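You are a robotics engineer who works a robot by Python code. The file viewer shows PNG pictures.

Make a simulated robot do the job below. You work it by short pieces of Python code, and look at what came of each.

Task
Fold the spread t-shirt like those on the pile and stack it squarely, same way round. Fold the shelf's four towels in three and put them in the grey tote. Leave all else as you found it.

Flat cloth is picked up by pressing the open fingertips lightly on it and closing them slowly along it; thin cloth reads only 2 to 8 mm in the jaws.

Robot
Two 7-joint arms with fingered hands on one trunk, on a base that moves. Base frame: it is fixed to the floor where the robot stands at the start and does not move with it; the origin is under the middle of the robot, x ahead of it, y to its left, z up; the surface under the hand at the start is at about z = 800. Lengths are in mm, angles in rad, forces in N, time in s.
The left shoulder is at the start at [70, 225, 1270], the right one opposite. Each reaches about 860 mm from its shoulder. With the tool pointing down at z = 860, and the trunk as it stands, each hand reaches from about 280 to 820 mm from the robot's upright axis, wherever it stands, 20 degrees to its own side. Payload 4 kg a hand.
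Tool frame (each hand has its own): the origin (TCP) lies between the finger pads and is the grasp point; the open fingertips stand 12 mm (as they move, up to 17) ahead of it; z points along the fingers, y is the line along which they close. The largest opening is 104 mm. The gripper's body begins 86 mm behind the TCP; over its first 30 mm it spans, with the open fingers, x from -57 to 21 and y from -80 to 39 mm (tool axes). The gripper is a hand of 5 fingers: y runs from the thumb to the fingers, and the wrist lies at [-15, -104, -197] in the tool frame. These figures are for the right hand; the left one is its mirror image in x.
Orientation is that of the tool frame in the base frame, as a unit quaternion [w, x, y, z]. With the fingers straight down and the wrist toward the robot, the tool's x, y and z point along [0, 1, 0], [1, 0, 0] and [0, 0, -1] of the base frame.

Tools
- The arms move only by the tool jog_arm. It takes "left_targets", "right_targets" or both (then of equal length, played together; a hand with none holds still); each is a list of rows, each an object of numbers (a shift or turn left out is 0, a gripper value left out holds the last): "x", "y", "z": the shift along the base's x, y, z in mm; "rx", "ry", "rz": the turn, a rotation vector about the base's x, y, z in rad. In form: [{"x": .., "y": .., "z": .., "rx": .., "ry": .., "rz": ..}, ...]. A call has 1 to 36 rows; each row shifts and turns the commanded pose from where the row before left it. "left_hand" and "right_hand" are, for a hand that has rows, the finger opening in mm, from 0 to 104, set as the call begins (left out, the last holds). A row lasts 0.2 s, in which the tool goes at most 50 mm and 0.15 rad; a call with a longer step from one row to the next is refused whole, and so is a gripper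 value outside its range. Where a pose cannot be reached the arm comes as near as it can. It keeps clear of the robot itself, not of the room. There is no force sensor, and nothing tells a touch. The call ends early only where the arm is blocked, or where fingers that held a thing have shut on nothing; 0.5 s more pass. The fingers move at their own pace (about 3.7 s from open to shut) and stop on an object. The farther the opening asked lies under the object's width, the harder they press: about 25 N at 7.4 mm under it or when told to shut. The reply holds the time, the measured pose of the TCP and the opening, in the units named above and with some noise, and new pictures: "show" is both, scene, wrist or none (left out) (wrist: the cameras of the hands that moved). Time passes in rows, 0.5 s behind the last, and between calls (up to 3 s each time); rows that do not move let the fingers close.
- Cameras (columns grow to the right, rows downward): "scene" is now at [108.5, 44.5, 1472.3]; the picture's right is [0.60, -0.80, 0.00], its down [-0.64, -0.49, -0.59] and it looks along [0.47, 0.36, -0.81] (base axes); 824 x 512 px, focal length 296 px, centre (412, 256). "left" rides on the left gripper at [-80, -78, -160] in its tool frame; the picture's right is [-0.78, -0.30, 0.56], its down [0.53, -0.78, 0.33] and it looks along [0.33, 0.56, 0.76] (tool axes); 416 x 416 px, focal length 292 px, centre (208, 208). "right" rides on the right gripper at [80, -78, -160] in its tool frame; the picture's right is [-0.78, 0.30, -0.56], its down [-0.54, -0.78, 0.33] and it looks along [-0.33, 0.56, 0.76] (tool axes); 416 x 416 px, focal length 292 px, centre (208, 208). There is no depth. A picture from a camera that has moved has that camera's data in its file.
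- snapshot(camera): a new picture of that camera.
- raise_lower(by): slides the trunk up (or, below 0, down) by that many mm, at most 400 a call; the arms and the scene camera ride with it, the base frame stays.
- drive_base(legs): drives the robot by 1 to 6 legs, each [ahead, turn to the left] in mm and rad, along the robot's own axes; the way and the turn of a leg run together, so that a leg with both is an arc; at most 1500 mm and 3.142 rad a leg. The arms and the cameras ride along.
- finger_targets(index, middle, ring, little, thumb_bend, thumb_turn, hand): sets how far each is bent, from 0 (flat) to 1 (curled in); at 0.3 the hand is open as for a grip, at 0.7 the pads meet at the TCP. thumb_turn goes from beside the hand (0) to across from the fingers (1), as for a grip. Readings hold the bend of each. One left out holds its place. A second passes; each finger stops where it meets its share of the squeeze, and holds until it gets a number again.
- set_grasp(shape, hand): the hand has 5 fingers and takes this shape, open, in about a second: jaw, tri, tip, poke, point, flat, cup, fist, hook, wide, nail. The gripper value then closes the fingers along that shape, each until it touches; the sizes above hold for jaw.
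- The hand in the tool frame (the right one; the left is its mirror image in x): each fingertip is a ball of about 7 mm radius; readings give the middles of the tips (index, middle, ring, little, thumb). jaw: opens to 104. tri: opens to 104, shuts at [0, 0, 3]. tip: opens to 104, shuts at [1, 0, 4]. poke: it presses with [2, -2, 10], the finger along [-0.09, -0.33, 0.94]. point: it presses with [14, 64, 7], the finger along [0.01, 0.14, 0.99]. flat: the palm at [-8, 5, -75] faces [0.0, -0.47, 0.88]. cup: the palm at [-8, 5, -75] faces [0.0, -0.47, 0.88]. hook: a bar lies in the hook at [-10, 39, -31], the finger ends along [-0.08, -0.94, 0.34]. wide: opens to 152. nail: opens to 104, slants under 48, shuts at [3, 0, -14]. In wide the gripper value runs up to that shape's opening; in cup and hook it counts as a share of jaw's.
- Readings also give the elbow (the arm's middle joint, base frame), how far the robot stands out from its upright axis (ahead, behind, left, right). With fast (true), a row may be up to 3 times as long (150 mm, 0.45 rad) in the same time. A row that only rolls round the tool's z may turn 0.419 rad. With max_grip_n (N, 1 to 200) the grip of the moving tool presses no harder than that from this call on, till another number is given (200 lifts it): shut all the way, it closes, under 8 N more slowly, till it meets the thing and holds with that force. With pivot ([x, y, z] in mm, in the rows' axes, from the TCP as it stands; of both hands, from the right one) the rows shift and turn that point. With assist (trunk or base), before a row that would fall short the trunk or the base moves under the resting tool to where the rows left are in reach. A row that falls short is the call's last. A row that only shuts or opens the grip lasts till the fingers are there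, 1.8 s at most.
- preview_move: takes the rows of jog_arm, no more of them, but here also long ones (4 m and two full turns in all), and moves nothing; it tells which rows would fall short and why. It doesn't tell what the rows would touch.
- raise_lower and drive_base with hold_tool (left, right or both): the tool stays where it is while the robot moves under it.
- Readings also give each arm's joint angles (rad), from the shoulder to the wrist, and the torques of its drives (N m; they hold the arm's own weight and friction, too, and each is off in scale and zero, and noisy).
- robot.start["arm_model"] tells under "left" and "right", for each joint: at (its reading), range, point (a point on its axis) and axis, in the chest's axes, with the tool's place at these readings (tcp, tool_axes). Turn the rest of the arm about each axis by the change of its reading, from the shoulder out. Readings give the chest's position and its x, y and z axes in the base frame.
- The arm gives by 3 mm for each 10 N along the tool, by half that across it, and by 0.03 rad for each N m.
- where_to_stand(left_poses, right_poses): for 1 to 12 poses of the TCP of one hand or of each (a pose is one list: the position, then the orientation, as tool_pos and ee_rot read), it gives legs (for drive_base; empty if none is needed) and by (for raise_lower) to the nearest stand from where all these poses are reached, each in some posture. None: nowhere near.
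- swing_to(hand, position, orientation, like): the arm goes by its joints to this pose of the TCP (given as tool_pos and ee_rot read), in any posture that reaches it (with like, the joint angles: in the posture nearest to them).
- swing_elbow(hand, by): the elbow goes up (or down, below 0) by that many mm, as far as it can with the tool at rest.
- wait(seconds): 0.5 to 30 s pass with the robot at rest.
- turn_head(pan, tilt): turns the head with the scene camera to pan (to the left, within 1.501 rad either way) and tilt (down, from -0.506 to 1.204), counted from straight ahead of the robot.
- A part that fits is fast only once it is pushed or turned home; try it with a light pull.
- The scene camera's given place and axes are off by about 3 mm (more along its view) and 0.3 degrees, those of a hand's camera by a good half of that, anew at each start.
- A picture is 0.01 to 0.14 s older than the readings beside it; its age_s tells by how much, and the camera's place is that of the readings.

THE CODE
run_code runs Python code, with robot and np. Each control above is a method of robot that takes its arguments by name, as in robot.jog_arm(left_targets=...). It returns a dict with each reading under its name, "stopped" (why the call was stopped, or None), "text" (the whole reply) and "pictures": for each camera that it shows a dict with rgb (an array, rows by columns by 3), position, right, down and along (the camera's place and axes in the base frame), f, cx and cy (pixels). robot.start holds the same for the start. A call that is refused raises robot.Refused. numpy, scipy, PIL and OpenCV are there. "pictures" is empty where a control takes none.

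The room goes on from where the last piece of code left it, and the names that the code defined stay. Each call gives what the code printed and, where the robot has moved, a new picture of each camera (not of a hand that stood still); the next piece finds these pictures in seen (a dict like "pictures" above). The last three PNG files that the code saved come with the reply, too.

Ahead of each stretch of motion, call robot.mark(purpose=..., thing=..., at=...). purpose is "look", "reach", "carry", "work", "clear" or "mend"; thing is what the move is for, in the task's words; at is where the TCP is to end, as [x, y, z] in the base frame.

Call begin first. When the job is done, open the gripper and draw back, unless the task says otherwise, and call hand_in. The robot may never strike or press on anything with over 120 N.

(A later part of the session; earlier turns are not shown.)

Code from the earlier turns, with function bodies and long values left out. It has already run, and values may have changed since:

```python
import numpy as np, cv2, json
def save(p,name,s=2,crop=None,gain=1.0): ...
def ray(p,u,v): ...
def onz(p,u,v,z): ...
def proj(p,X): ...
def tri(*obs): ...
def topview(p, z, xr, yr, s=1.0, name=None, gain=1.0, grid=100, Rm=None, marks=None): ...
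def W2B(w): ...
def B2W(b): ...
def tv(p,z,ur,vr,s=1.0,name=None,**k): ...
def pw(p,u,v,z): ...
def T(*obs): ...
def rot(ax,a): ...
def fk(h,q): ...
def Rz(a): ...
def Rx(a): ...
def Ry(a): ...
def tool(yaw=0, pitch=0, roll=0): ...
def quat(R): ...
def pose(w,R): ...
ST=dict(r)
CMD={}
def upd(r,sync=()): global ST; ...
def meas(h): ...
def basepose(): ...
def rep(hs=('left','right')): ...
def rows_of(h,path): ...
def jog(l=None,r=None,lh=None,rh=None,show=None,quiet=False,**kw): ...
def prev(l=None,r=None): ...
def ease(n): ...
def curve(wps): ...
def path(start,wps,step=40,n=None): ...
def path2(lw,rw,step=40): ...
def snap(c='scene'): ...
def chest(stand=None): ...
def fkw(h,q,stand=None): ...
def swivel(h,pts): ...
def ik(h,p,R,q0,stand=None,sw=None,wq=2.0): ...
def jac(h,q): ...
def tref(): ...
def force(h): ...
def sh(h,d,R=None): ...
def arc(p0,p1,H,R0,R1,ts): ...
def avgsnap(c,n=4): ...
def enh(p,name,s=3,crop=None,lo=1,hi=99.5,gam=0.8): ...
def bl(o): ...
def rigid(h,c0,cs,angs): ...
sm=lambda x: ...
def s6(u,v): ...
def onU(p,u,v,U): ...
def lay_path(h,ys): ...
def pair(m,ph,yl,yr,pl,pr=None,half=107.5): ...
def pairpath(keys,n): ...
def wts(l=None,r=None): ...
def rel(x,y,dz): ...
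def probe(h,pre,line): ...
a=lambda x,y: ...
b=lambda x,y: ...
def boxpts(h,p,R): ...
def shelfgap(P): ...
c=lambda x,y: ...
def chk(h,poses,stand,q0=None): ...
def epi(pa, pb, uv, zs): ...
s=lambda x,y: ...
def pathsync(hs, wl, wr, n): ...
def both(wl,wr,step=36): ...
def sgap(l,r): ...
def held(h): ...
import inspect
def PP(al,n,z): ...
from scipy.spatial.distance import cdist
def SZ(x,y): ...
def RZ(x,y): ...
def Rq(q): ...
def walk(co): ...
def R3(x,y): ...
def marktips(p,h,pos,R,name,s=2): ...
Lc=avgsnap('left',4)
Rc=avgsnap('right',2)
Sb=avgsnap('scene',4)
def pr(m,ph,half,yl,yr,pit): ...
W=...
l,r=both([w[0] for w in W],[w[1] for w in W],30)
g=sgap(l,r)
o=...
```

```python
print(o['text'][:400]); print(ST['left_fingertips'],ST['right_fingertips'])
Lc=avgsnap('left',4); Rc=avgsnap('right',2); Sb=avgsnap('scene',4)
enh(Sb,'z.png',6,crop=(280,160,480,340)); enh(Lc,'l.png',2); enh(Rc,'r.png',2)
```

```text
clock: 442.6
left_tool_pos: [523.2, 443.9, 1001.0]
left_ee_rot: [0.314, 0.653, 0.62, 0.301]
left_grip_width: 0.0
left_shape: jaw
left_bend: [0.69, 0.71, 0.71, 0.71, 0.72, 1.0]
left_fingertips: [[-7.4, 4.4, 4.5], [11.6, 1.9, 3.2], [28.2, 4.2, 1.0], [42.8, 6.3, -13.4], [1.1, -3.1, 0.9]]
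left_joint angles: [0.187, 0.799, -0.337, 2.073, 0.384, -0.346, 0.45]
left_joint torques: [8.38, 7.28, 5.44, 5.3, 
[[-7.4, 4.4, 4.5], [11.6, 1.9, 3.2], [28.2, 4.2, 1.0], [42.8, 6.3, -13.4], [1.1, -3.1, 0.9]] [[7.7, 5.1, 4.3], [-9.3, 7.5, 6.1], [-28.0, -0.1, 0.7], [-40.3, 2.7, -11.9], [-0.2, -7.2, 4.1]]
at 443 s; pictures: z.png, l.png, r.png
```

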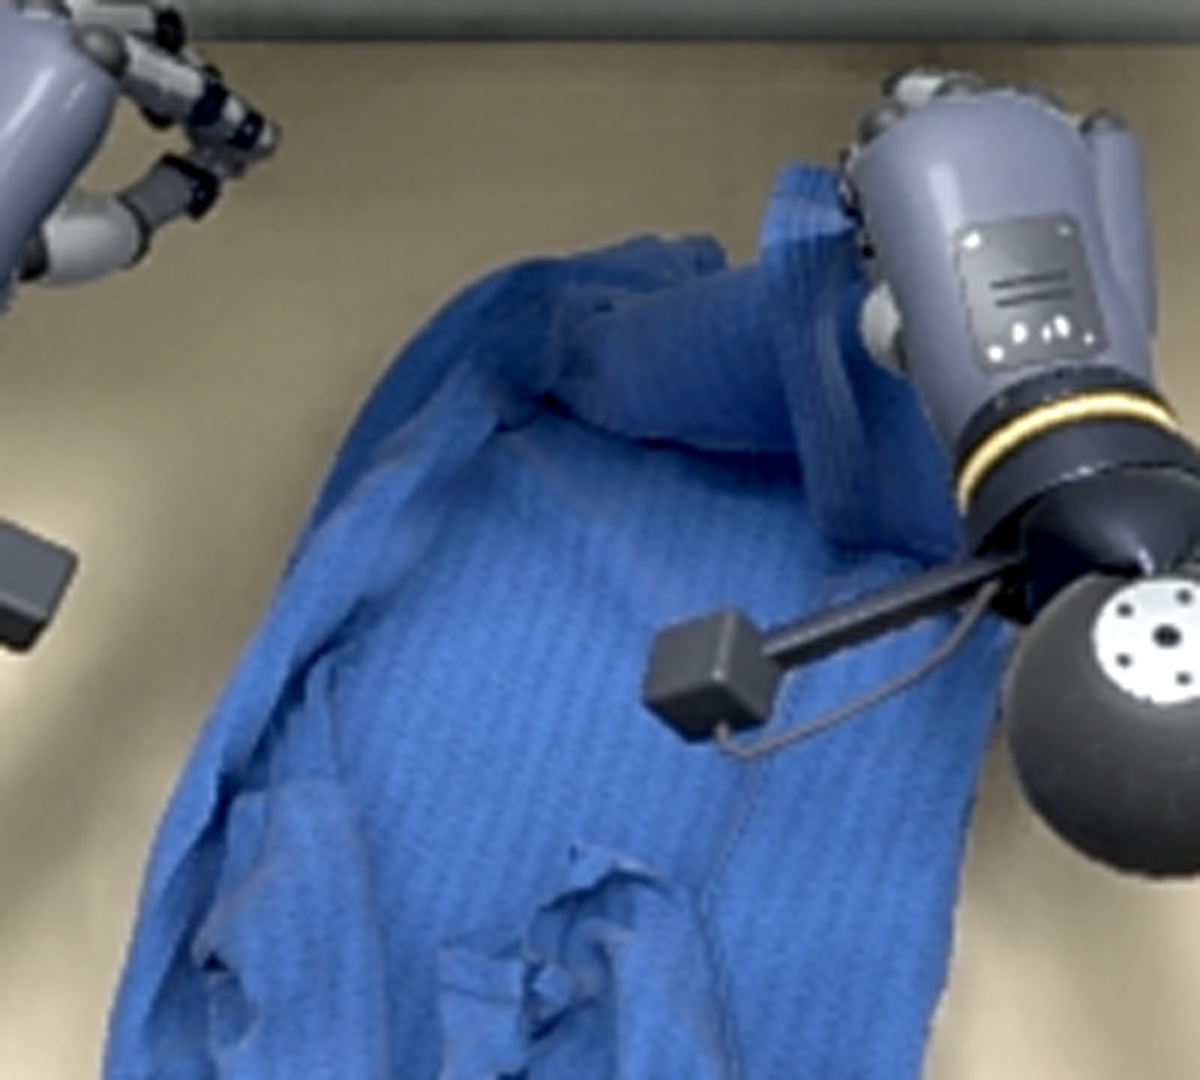

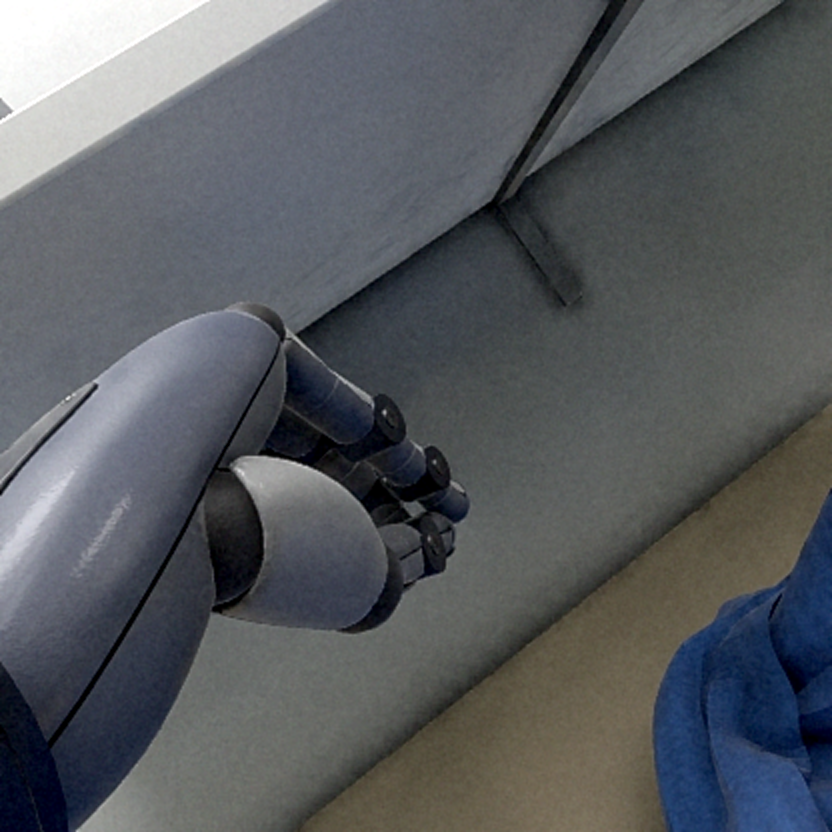

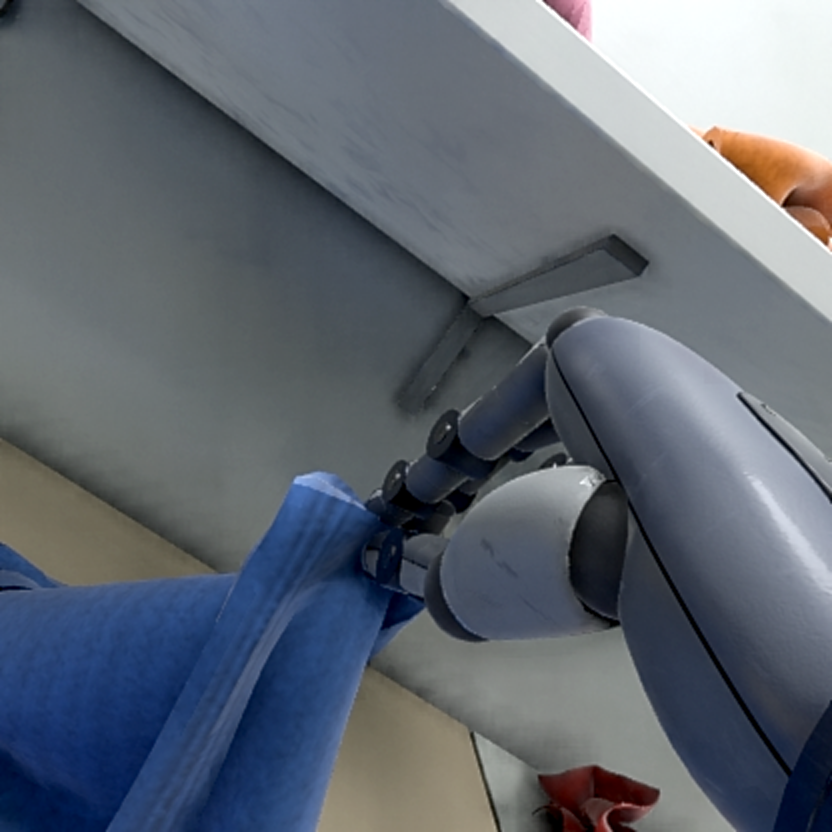

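```python
robot.mark(purpose='mend',thing='t-shirt left hem corner',at=list(W2B([790,130,885])))
l=path('left',[(np.array([715,190,945.]),tool(-0.6,0.5,-0.1)),(np.array([785,150,885.]),tool(-0.95,0.1,-0.25))],36); o=prev(l,None)
g=[round(shelfgap(boxpts('left',*x))) for x in l]; print(g,[round(cdist(boxpts('left',*a_),boxpts('right',*CMD['right'])).min()) for a_ in l])
if 'every row' in o['text'] and min(g)>20:
    o=jog(l,None,lh=50)
    Lc2=avgsnap('left',5); enh(Lc2,'l.png',2.5)
```

```text
every row is in reach
left fingertips at the last pose, as now bent (base frame): [[664.0, 435.0, 879.0], [672.0, 453.0, 885.0], [681.0, 465.0, 892.0], [687.0, 474.0, 910.0], [661.0, 446.0, 885.0]]
[47, 46, 50, 45, 31, 33, 36, 40, 42] [162, 164, 161, 159, 157, 154, 151, 148, 148]
t 445.7 stop None base [75.42 13.89  0.  ] chest z 1195.5
  left [784.  151.3 885.7] err [-1.   1.3  0.7] [ 0.001 -0.002  0.002] w 50.1 elb [ 416.  387. 1076.] q [ 1.13  0.51 -1.17  1.17  1.26 -0.8  -0.51] tq [17.3  1.9  6.5  3.3  0.1  0.9  0.1]
at 446 s; pictures: scene, left, l.png
```

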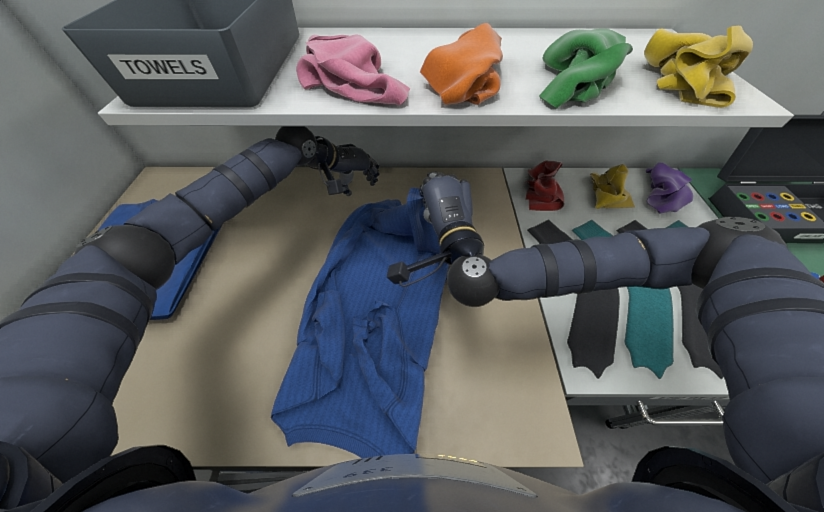

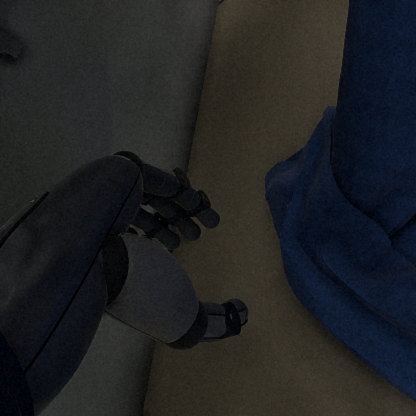

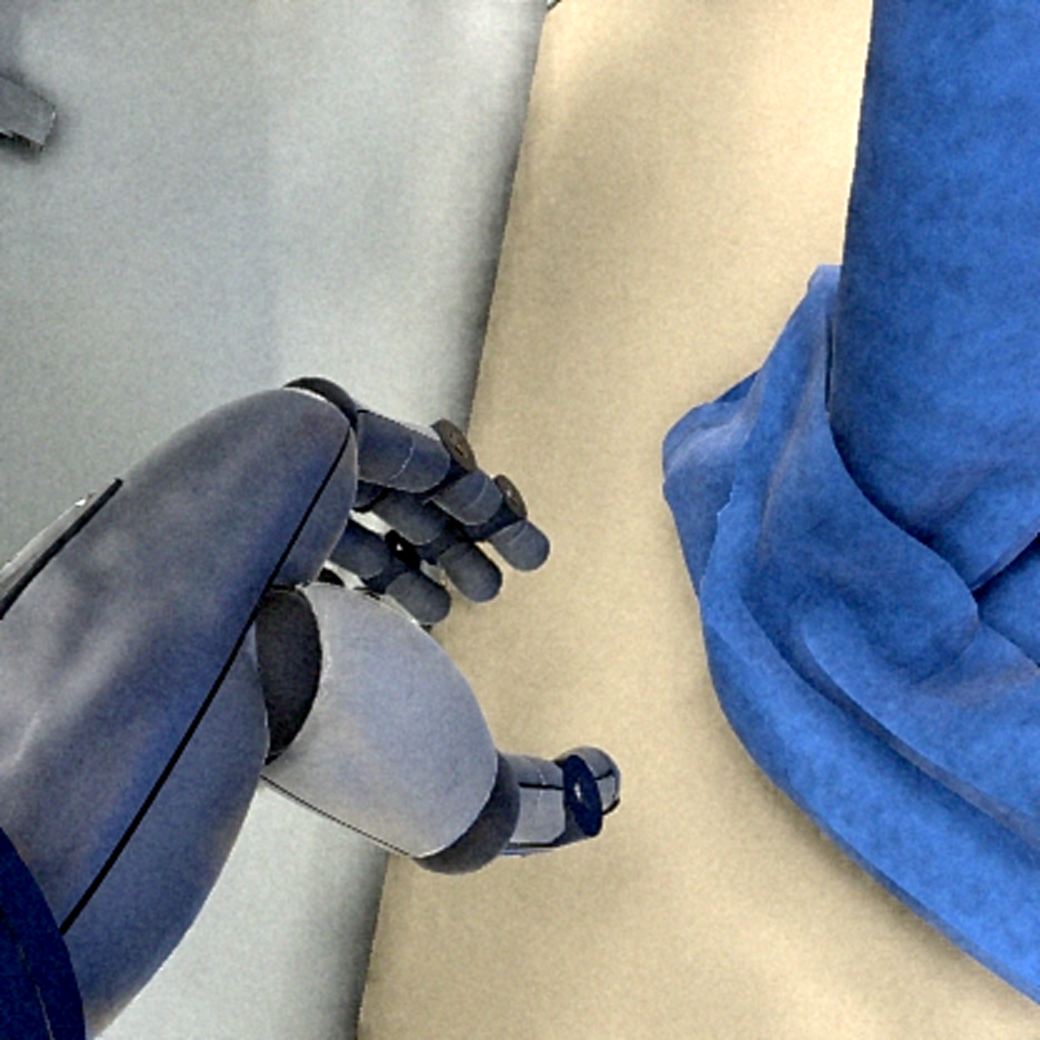

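```python
def SZ2(x,y): return (280+(x+.5)/6-.5,160+(y+.5)/6-.5)
print('foldcorner',T((Lc2,*RZ(667,440)),(Sb,*SZ2(645,236))))
print('flap tip',T((Lc2,*RZ(820,268)),(Sb,*SZ2(718,240))))
print('crease',T((Lc2,*RZ(975,595)),(Sb,*SZ2(540,395))))
for uv in [(667,440),(663,485),(700,600),(720,700),(800,810),(750,375),(820,268),(780,500)]:
    print(uv,[pw(Lc2,*RZ(*uv),z).round() for z in (805,820,835)])
enh(Lc2,'l.png',6,crop=(250,80,416,330))
```

```text
foldcorner (array([774. ,  81.7, 852.3]), [2.2, 2.2])
flap tip (array([724.6,  51.4, 880.8]), [10.4, 10.4])
crease (array([698.8, 123.8, 830. ]), [0.6, 0.6])
(667, 440) [array([819.,  57., 805.]), array([806.,  64., 820.]), array([792.,  72., 835.])]
(663, 485) [array([818.,  76., 805.]), array([805.,  82., 820.]), array([792.,  88., 835.])]
(700, 600) [array([795., 121., 805.]), array([783., 124., 820.]), array([772., 126., 835.])]
(720, 700) [array([782., 154., 805.]), array([772., 154., 820.]), array([761., 155., 835.])]
(800, 810) [array([752., 181., 805.]), array([743., 180., 820.]), array([735., 178., 835.])]
(750, 375) [array([783.,  38., 805.]), array([773.,  46., 820.]), array([762.,  55., 835.])]
(820, 268) [array([759.,   3., 805.]), array([750.,  14., 820.]), array([741.,  26., 835.])]
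(780, 500) [array([767.,  87., 805.]), array([757.,  92., 820.]), array([748.,  97., 835.])]
at 446 s; pictures: l.png
```

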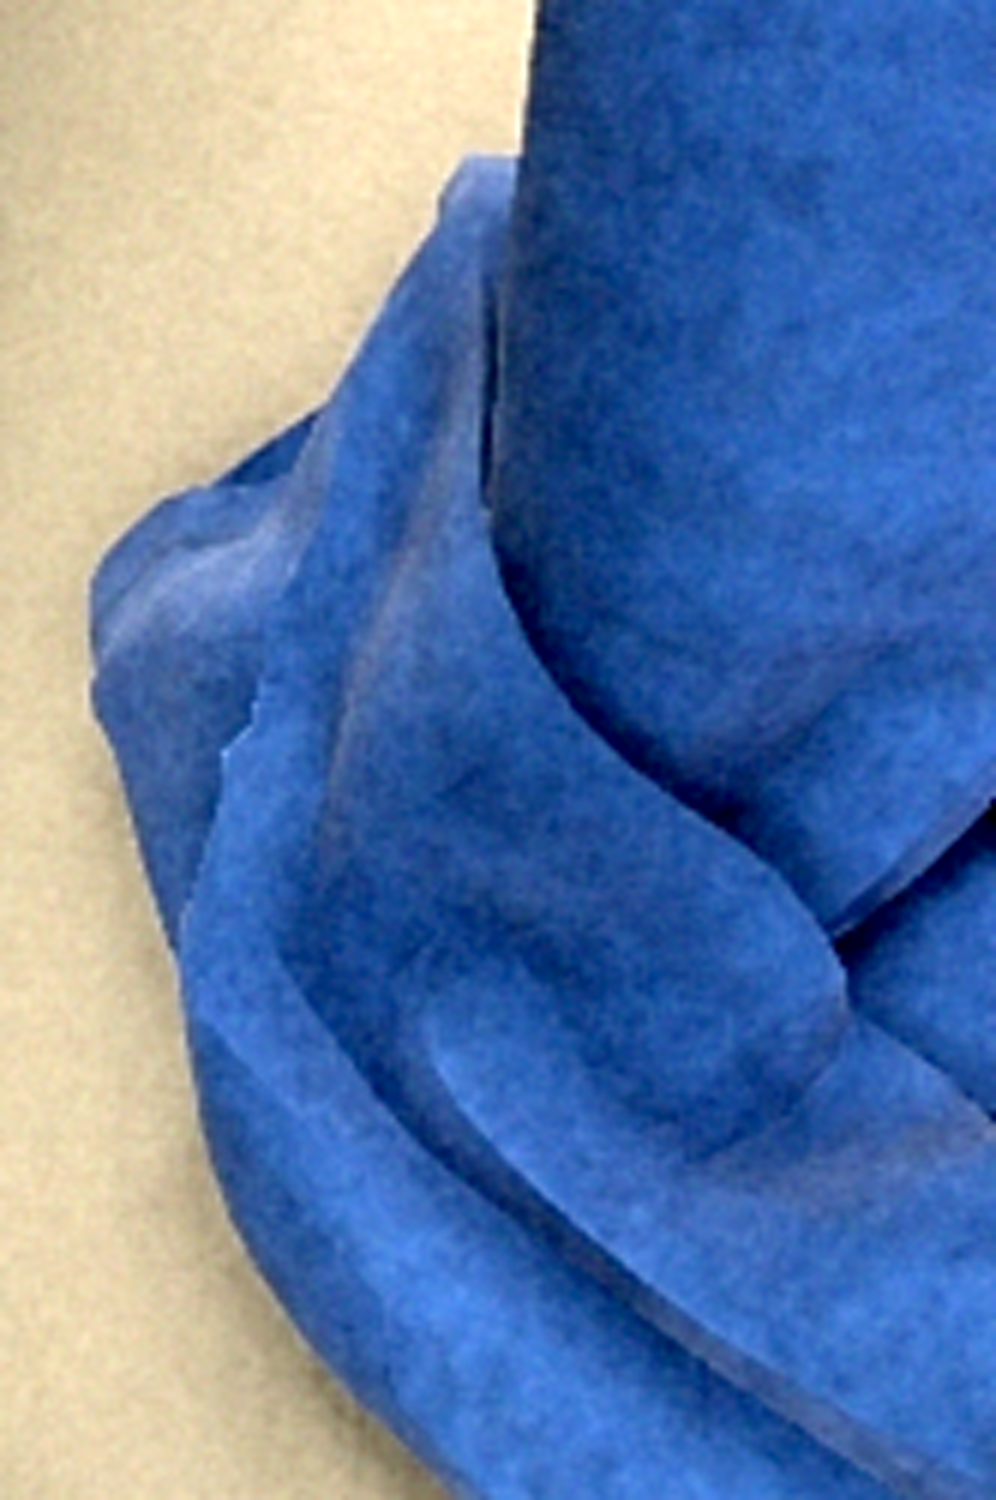

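```python
RL2=tool(-1.12,0.0,-0.06)
l=path('left',[(np.array([781,92,858.]),tool(-1.12,0.0,-0.1)),(np.array([781,85,811.]),RL2)],22); o=prev(l,None)
marktips(Lc2,'left',np.array([781,85,811.]),RL2,'l.png')
print([round(shelfgap(boxpts('left',*x))) for x in l],[round(cdist(boxpts('left',*a_),boxpts('right',*CMD['right'])).min()) for a_ in l])
```

```text
every row is in reach
left fingertips at the last pose, as now bent (base frame): [[705.0, 357.0, 808.0], [716.0, 369.0, 809.0], [727.0, 381.0, 814.0], [738.0, 390.0, 827.0], [660.0, 404.0, 809.0]]
[41, 44, 52, 63, 82, 104, 114] [143, 135, 130, 131, 136, 139, 139]
at 446 s; pictures: scene, l.png
```

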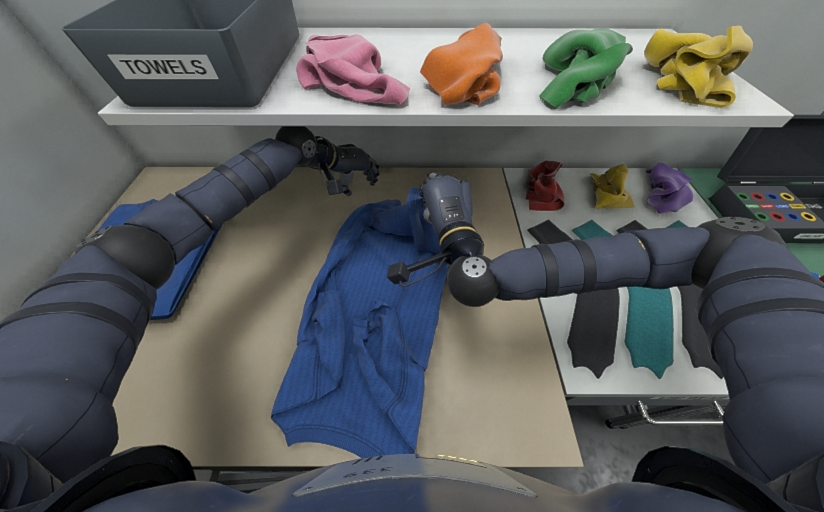

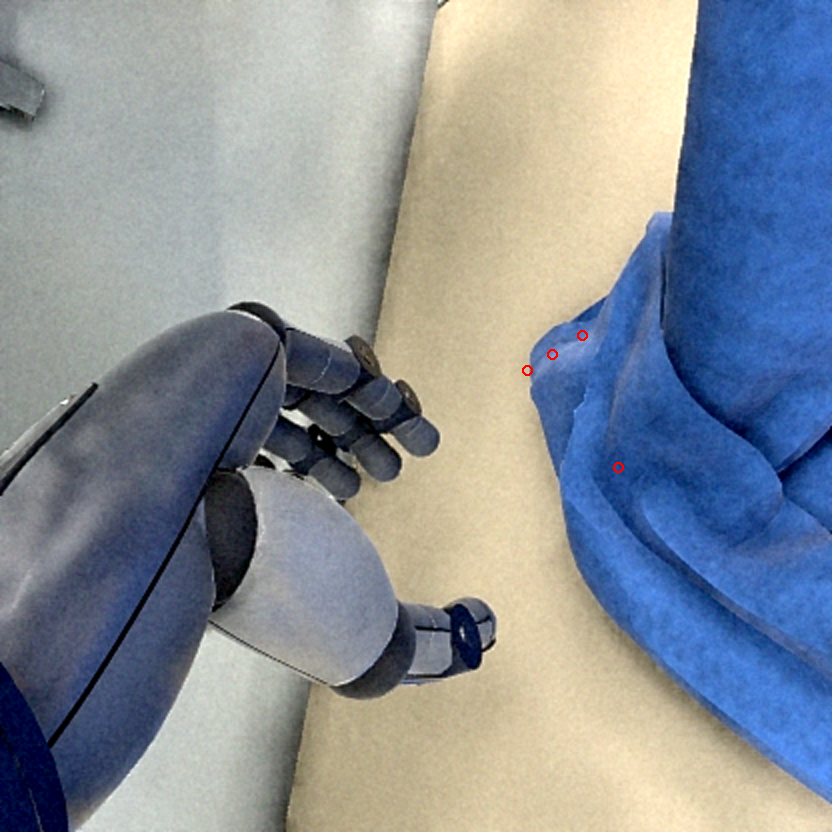

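```python
l=path('left',[(np.array([780,95,862.]),tool(-1.1,0.03,-0.13)),(np.array([779,87,848.]),RL2)],26)
o=jog(l,None)
Lc3=avgsnap('left',5); marktips(Lc3,'left',np.array([779,87,811.]),RL2,'l.png',2.5)
```

```text
t 447.2 stop None base [75.42 13.89  0.  ] chest z 1195.5
  left [776.8  87.6 849.1] err [-2.2  0.6  1.1] [-0.001  0.001 -0.   ] w 50.1 elb [ 448.  300. 1077.] q [ 1.17  0.23 -1.13  0.75  1.48 -0.99 -0.84] tq [19.3 -0.2  4.8  3.6  0.5  0.4 -0. ]
at 447 s; pictures: scene, left, l.png
```

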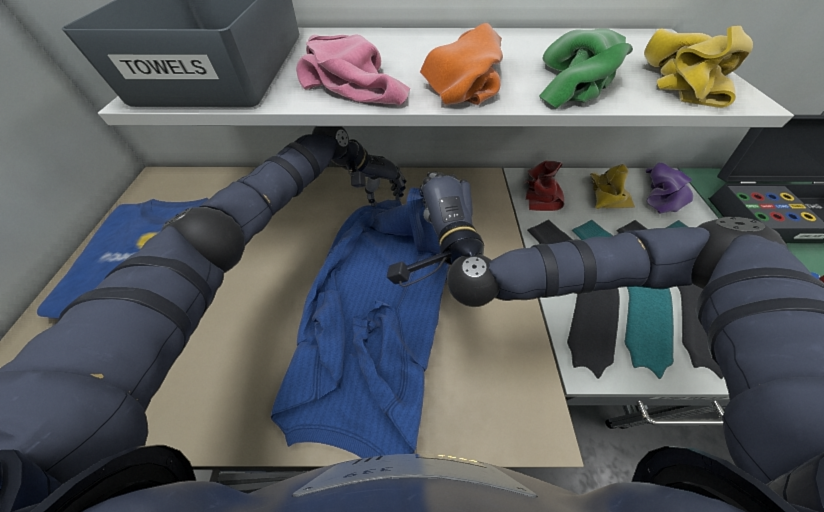

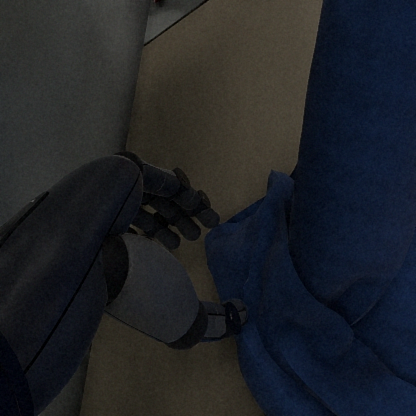

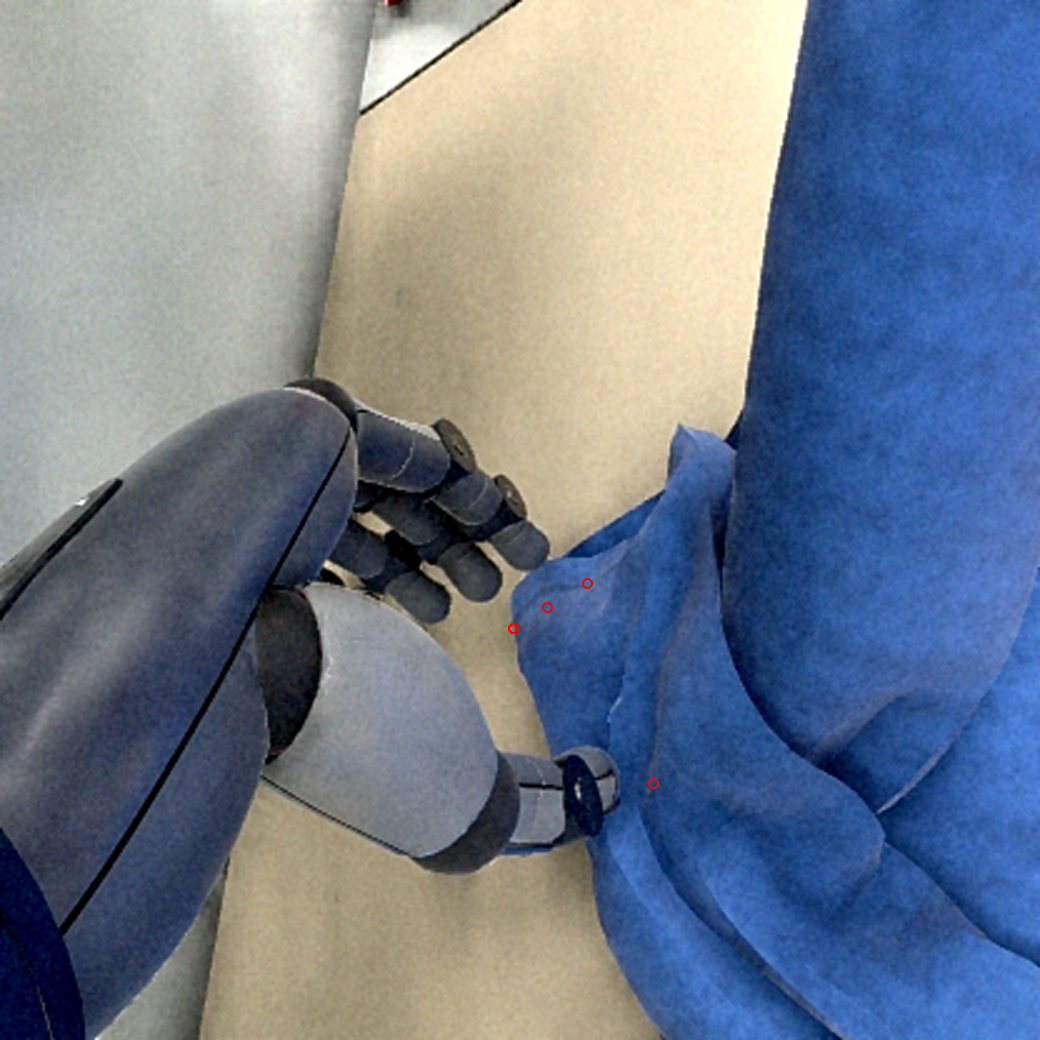

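```python
print(T((Lc2,*RZ(667,440)),(Lc3,*RZ(515,588))))
RL2=tool(-1.12,-0.03,-0.07)
l=path('left',[(np.array([780,86,811.]),RL2)],16); o=prev(l,None)
if 'every row' in o['text']:
    o=jog(l,None)
    o=jog([l[-1]]*2,None,lh=0)
    print(held('left'),ST['left_fingertips'])
    l=path('left',[(np.array([779,90,830.]),RL2),(np.array([770,120,866.]),tool(-0.9,0.15,-0.07))],20)
    o=jog(l,None)
    print(held('left'),ST['left_fingertips'])
    enh(avgsnap('left',4),'l.png',2); enh(avgsnap('scene',3),'z.png',6,crop=(280,130,480,310))
```

```text
(array([832.1,  49.2, 789.6]), [0.4, 0.4])
every row is in reach
left fingertips at the last pose, as now bent (base frame): [[704.0, 357.0, 806.0], [715.0, 370.0, 808.0], [726.0, 381.0, 813.0], [737.0, 390.0, 826.0], [659.0, 404.0, 810.0]]
t 448.6 stop None base [75.38 13.8   0.  ] chest z 1195.6
  left [778.7  85.9 816.8] err [-1.3 -0.1  5.8] [-0.004 -0.005 -0.001] w 50.2 elb [ 448.  278. 1069.] q [ 1.15  0.16 -1.13  0.62  1.47 -0.95 -0.92] tq [14.6  0.6  1.9  2.3 -0.1  0.2 -0. ]
t 452.0 stop None base [75.42 13.89  0.  ] chest z 1195.5
  left [779.7  86.4 817.2] err [-0.3  0.4  6.2] [-0.002 -0.007 -0.001] w 0.0 elb [ 448.  277. 1069.] q [ 1.15  0.16 -1.13  0.62  1.47 -0.95 -0.92] tq [13.3  0.   1.5  2.2  0.  -0.2  0.1]
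True [[-7.6, 3.4, 3.5], [7.7, 1.7, 4.3], [27.6, -0.1, 0.8], [43.2, 2.5, -11.8], [-1.3, -13.4, 3.6]]
t 453.8 stop None base [75.42 13.89  0.  ] chest z 1195.6
  left [768.6 120.9 866.9] err [-1.4  0.9  0.9] [ 0.    -0.006 -0.001] w 0.0 elb [ 414.  375. 1061.] q [ 1.08  0.47 -1.13  1.13  1.37 -0.79 -0.49] tq [17.3  1.6  6.4  3.2  0.2  0.9  0. ]
True [[-7.6, 3.4, 3.5], [13.4, 3.2, 5.9], [27.6, -0.1, 0.8], [43.2, 2.5, -11.8], [0.0, -13.2, 3.2]]
at 455 s; pictures: scene, left, l.png, z.png
```

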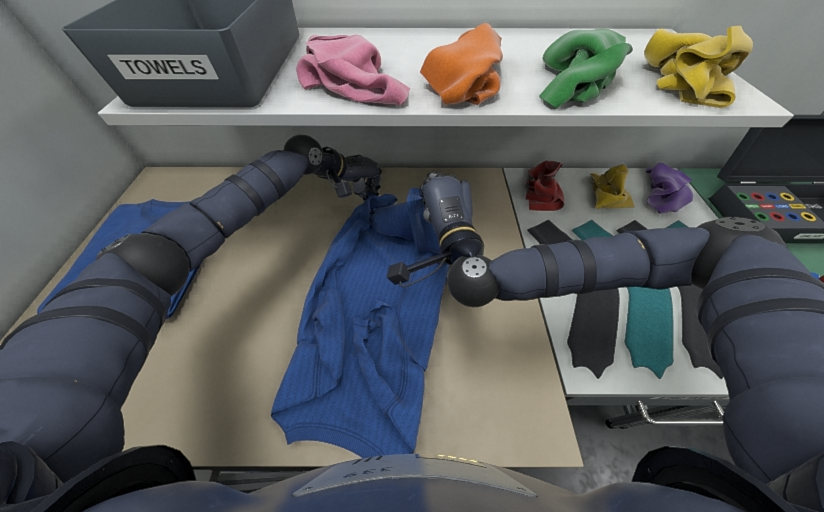

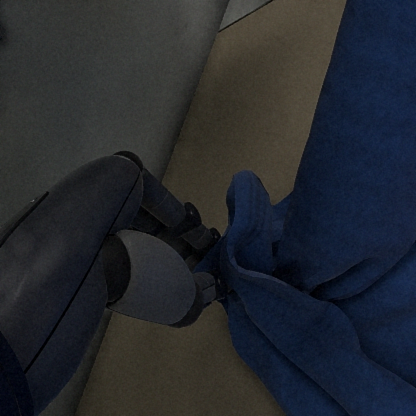

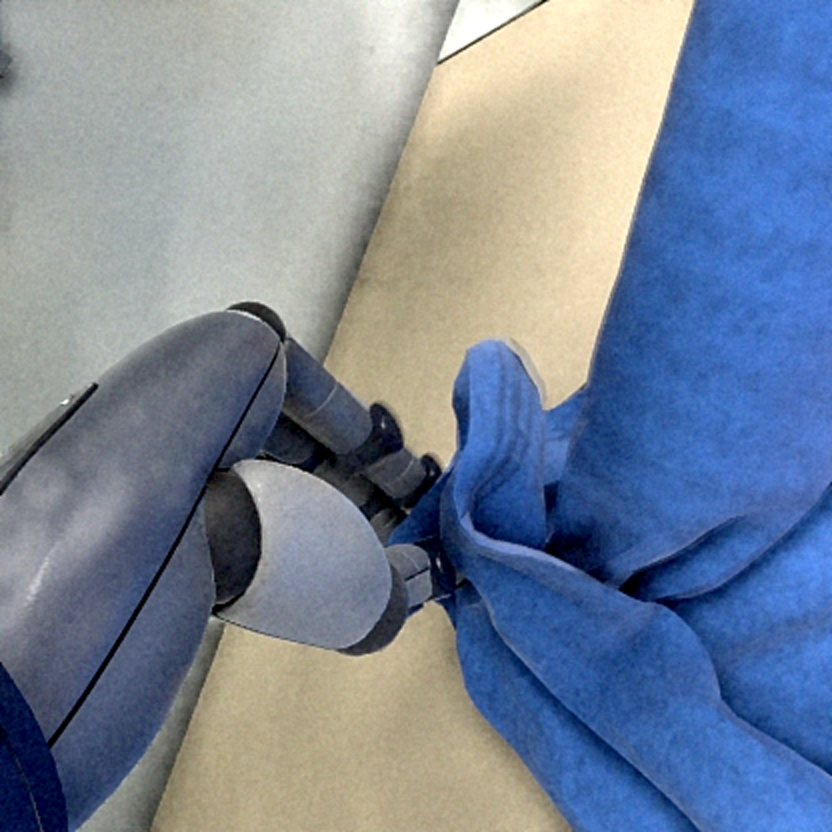

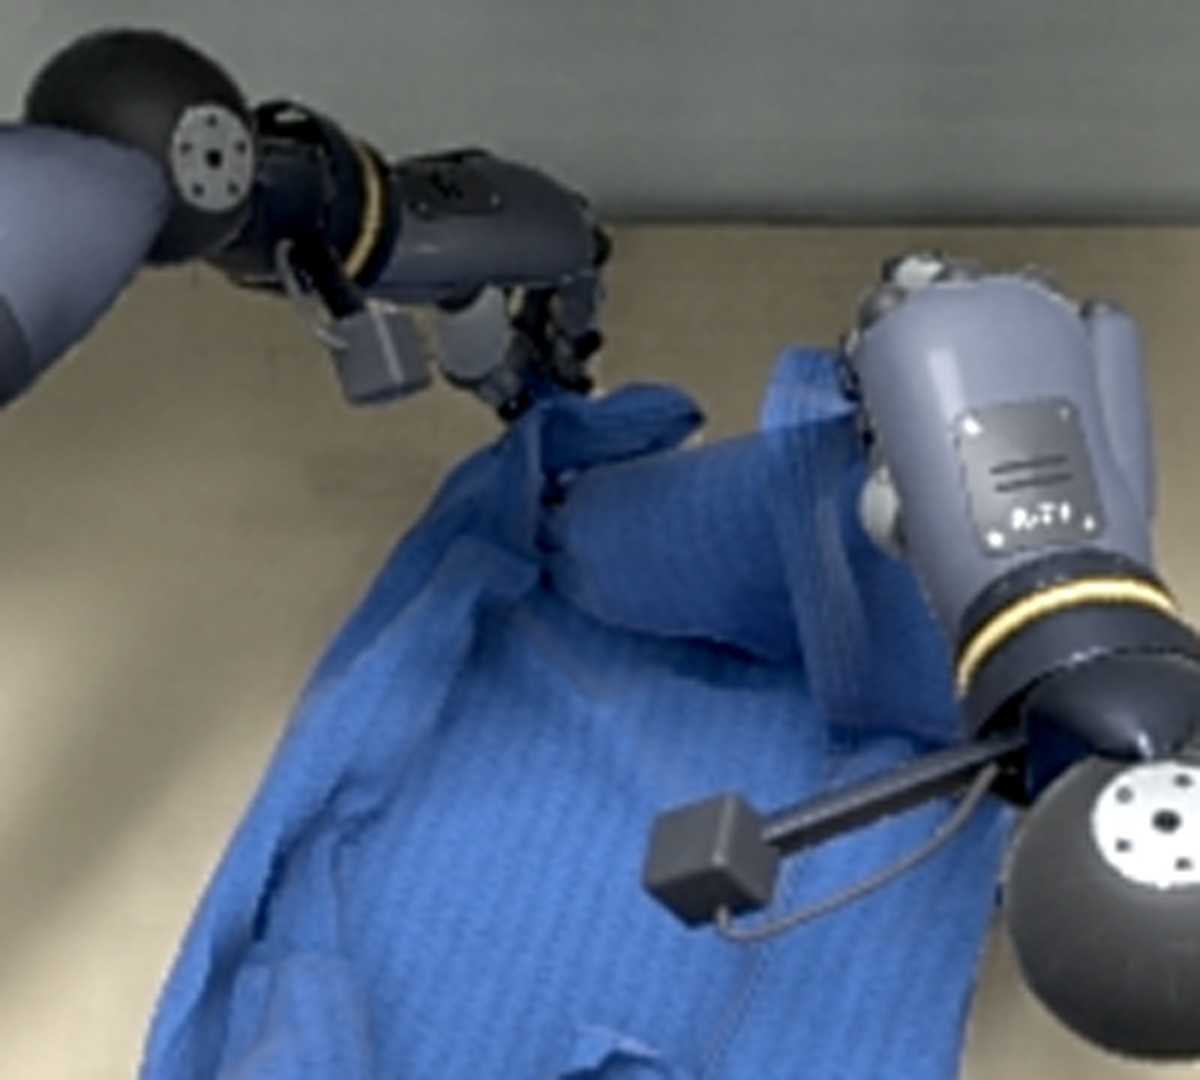

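```python
robot.mark(purpose='work',thing='t-shirt hem fold',at=list(W2B([655,222,1000])))
lw=[(np.array([750,178,920.]),tool(-0.55,0.5)),(np.array([700,212,975.]),tool(-0.35,0.8)),(np.array([660,222,1000.]),tool(-0.3,0.9))]
rw=[(np.array([630,-10,1000.]),tool(0.2,0.9)),(np.array([630,-14,1000.]),tool(0.15,0.9)),(np.array([626,-18,1000.]),tool(0.1,0.9))]
l,r=both(lw,rw,28); g=sgap(l,r); print(len(l),g); o=prev(l,r)
if 'every row' in o['text'] and min(g)>20:
    o=jog(l,r)
    print(held('left'),held('right'),ST['left_fingertips'],ST['right_fingertips'])
    Lc=avgsnap('left',4); Rc=avgsnap('right',2); Sb=avgsnap('scene',4)
    enh(Sb,'z.png',5,crop=(260,150,490,360)); enh(Lc,'l.png',2); enh(Rc,'r.png',2)
```

```text
11 [64, 63, 61, 61, 60, 60, 61, 62, 53, 49, 44]
every row is in reach
left fingertips at the last pose, as now bent (base frame): [[526.0, 456.0, 1001.0], [525.0, 475.0, 999.0], [518.0, 489.0, 1000.0], [508.0, 503.0, 1010.0], [514.0, 462.0, 989.0]]
right fingertips at the last pose, as now bent (base frame): [[587.0, 234.0, 1002.0], [596.0, 222.0, 1003.0], [598.0, 202.0, 1001.0], [596.0, 185.0, 1010.0], [581.0, 225.0, 992.0]]
t 457.3 stop None base [75.42 13.89  0.  ] chest z 1195.6
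  left [ 658.2  223.1 1001.1] err [-1.8  1.1  1.1] [-0.001 -0.004  0.   ] w 0.0 elb [197. 449. 944.] q [ 0.13  0.7  -0.27  2.11  0.14 -0.47  0.59] tq [ 8.1  6.   5.1  5.3 -0.4  1.1  0. ]
  right [ 625.   -18.7 1001.4] err [-1.  -0.7  1.4] [-0.001  0.     0.002] w 0.0 elb [ 417. -364. 1086.] q [ 1.2   0.55 -1.74  2.15 -0.44 -1.55  1.68] tq [10.  -0.4  7.3  1.9 -1.  -0.2 -0.1]
True True [[-6.2, 3.7, 4.0], [13.8, 2.8, 6.0], [27.0, -0.2, 0.0], [43.2, 2.5, -11.8], [2.2, -12.1, 2.6]] [[5.7, 4.9, 5.2], [-9.3, 7.5, 6.1], [-28.0, -0.1, 0.7], [-40.3, 2.7, -11.9], [-0.3, -8.4, 3.4]]
at 458 s; pictures: scene, right, left, z.png, l.png, r.png
```

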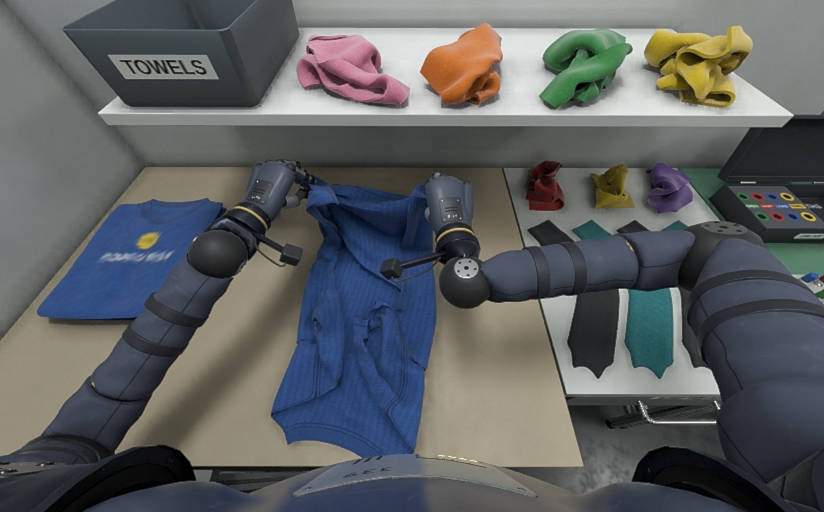

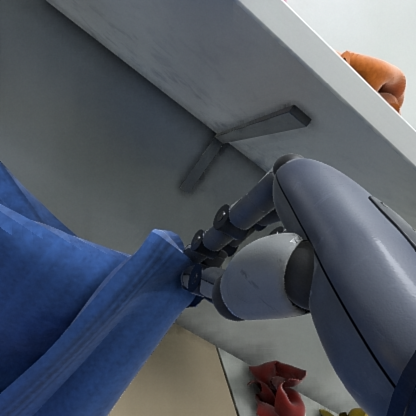

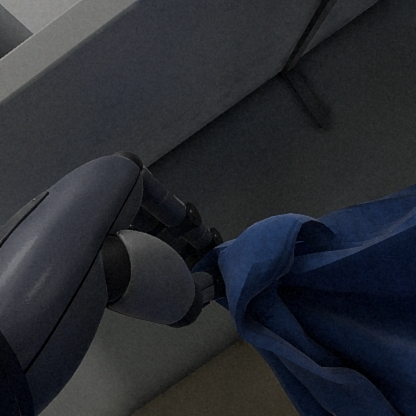

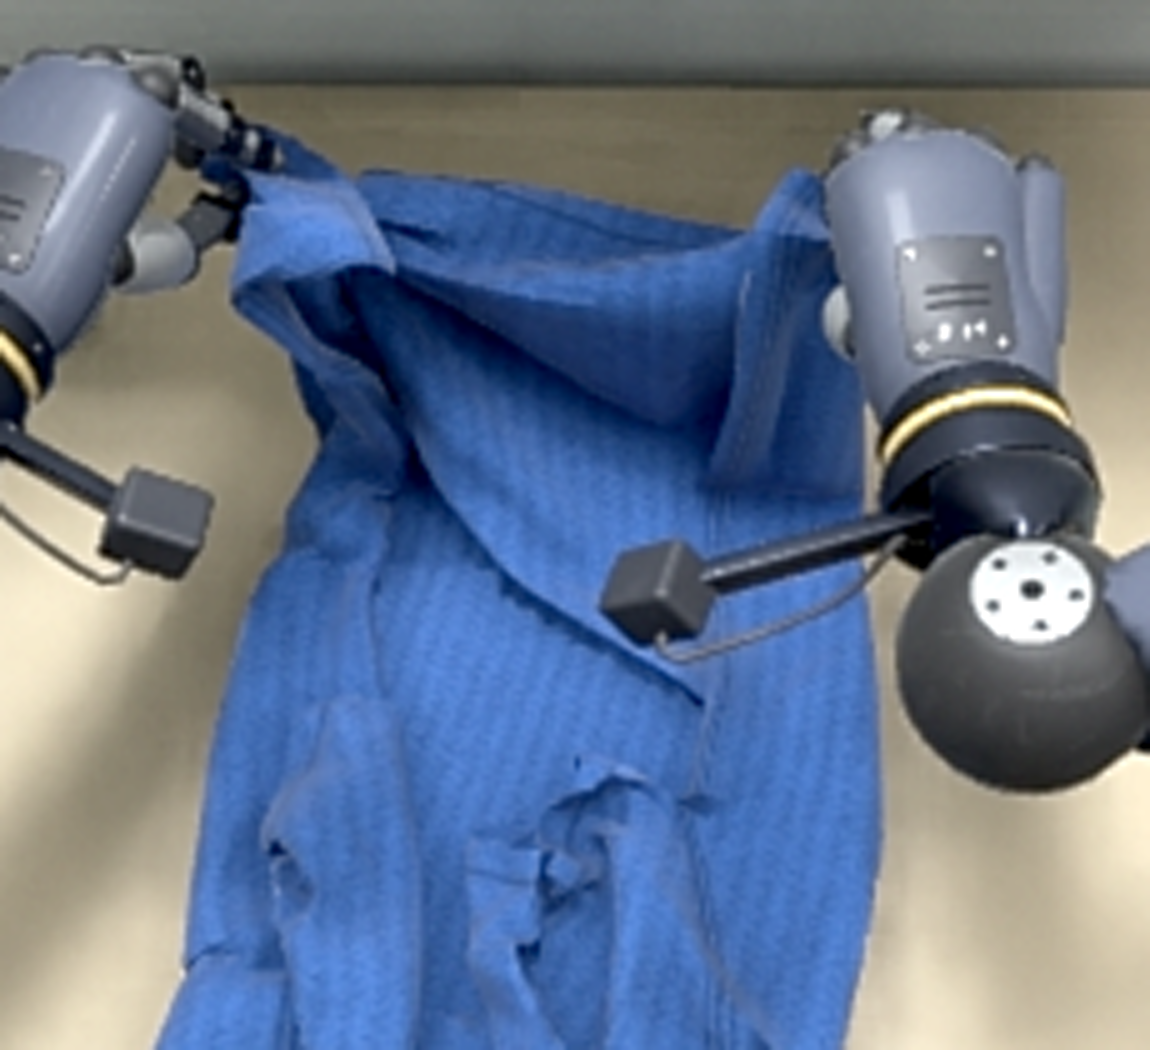

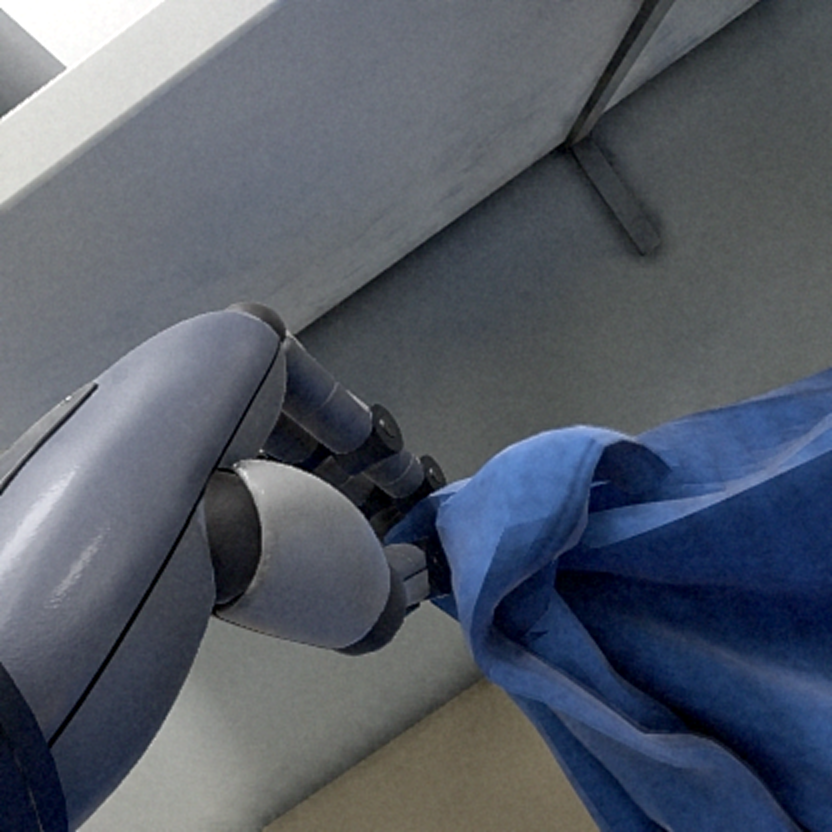

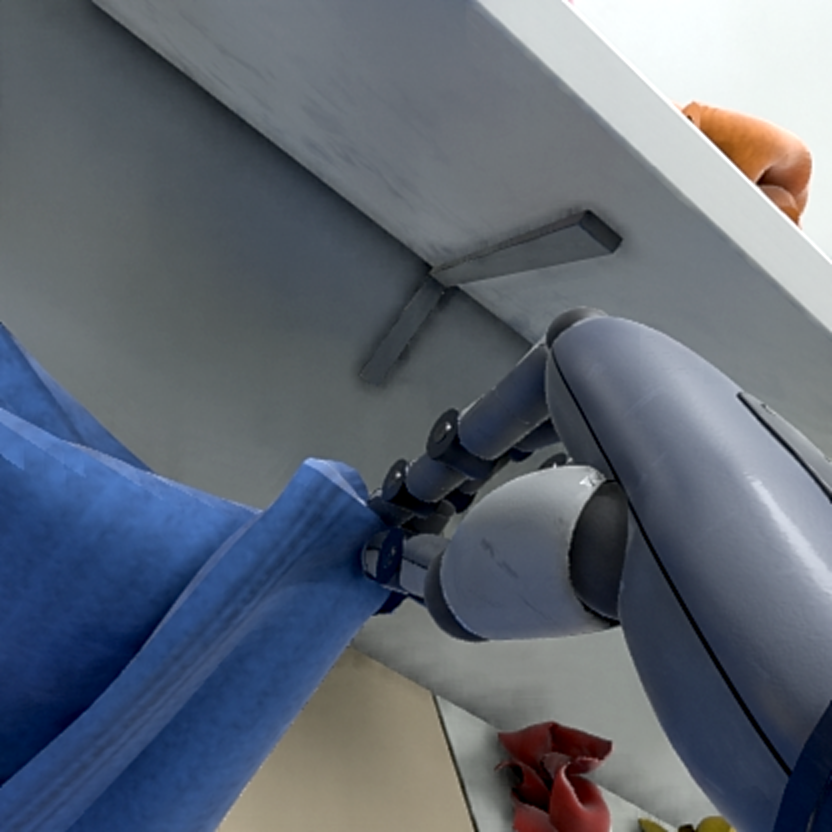

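```python
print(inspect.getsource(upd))
robot.mark(purpose='work',thing='t-shirt hem fold',at=list(W2B([390,222,1000])))
o=robot.drive_base(legs=[[-270,0]]); upd(o,True); rep()
print(held('left'),held('right'))
Sb=avgsnap('scene',4); save(Sb,'s.png',2); tv(Sb,805,(150,750),(-120,350),1.6,'tv.png',grid=50,gain=1.6)
```

```text
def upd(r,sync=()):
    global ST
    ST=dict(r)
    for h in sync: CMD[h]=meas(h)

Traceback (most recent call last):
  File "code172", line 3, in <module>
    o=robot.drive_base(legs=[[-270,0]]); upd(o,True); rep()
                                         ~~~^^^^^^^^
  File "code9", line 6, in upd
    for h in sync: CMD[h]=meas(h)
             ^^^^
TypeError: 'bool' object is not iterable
at 460 s; pictures: scene, right, left
```

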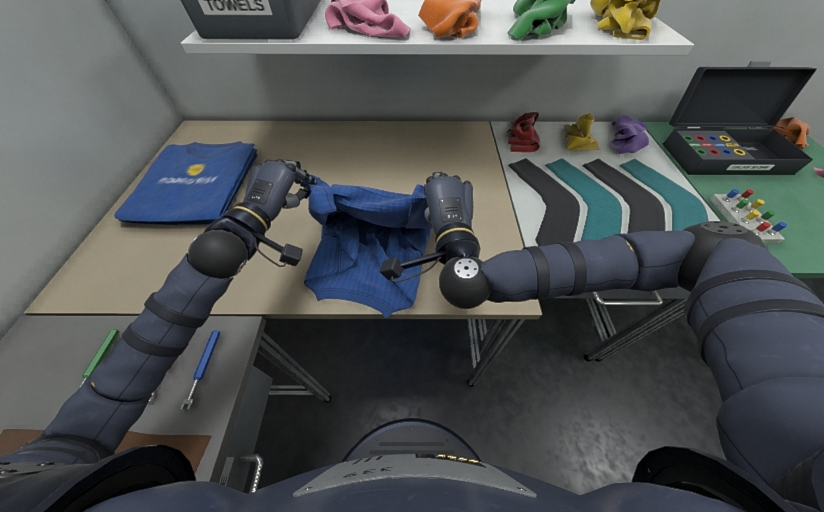

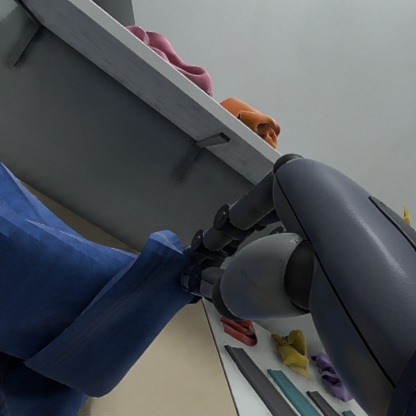

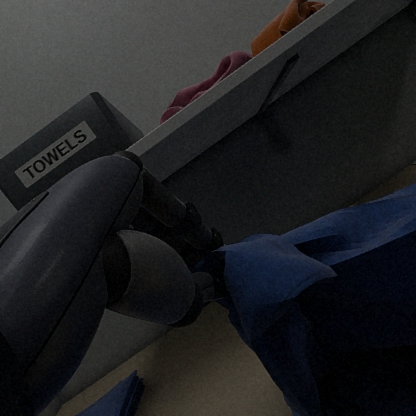

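```python
upd(o,('left','right')); rep()
print(held('left'),held('right'))
Sb=avgsnap('scene',4); enh(Sb,'z.png',6,crop=(280,160,470,335)); tv(Sb,805,(150,750),(-120,350),1.6,'tv.png',grid=50,gain=1.6)
```

```text
t 460.1 stop None base [-195.13   14.66    0.  ] chest z 1195.6
  left [ 389.   222.  1001.3] err [0. 0. 0.] [0. 0. 0.] w 0.0 elb [-72. 448. 944.] q [ 0.13  0.7  -0.27  2.11  0.14 -0.47  0.58] tq [ 7.9  6.5  4.9  5.7 -0.4  1.   0. ]
  right [ 355.9  -19.3 1001.7] err [0. 0. 0.] [0. 0. 0.] w 0.0 elb [ 149. -364. 1086.] q [ 1.2   0.55 -1.74  2.15 -0.44 -1.55  1.68] tq [10.7  0.4  7.1  2.  -1.  -0.2 -0.1]
True True
at 461 s; pictures: z.png, tv.png
```

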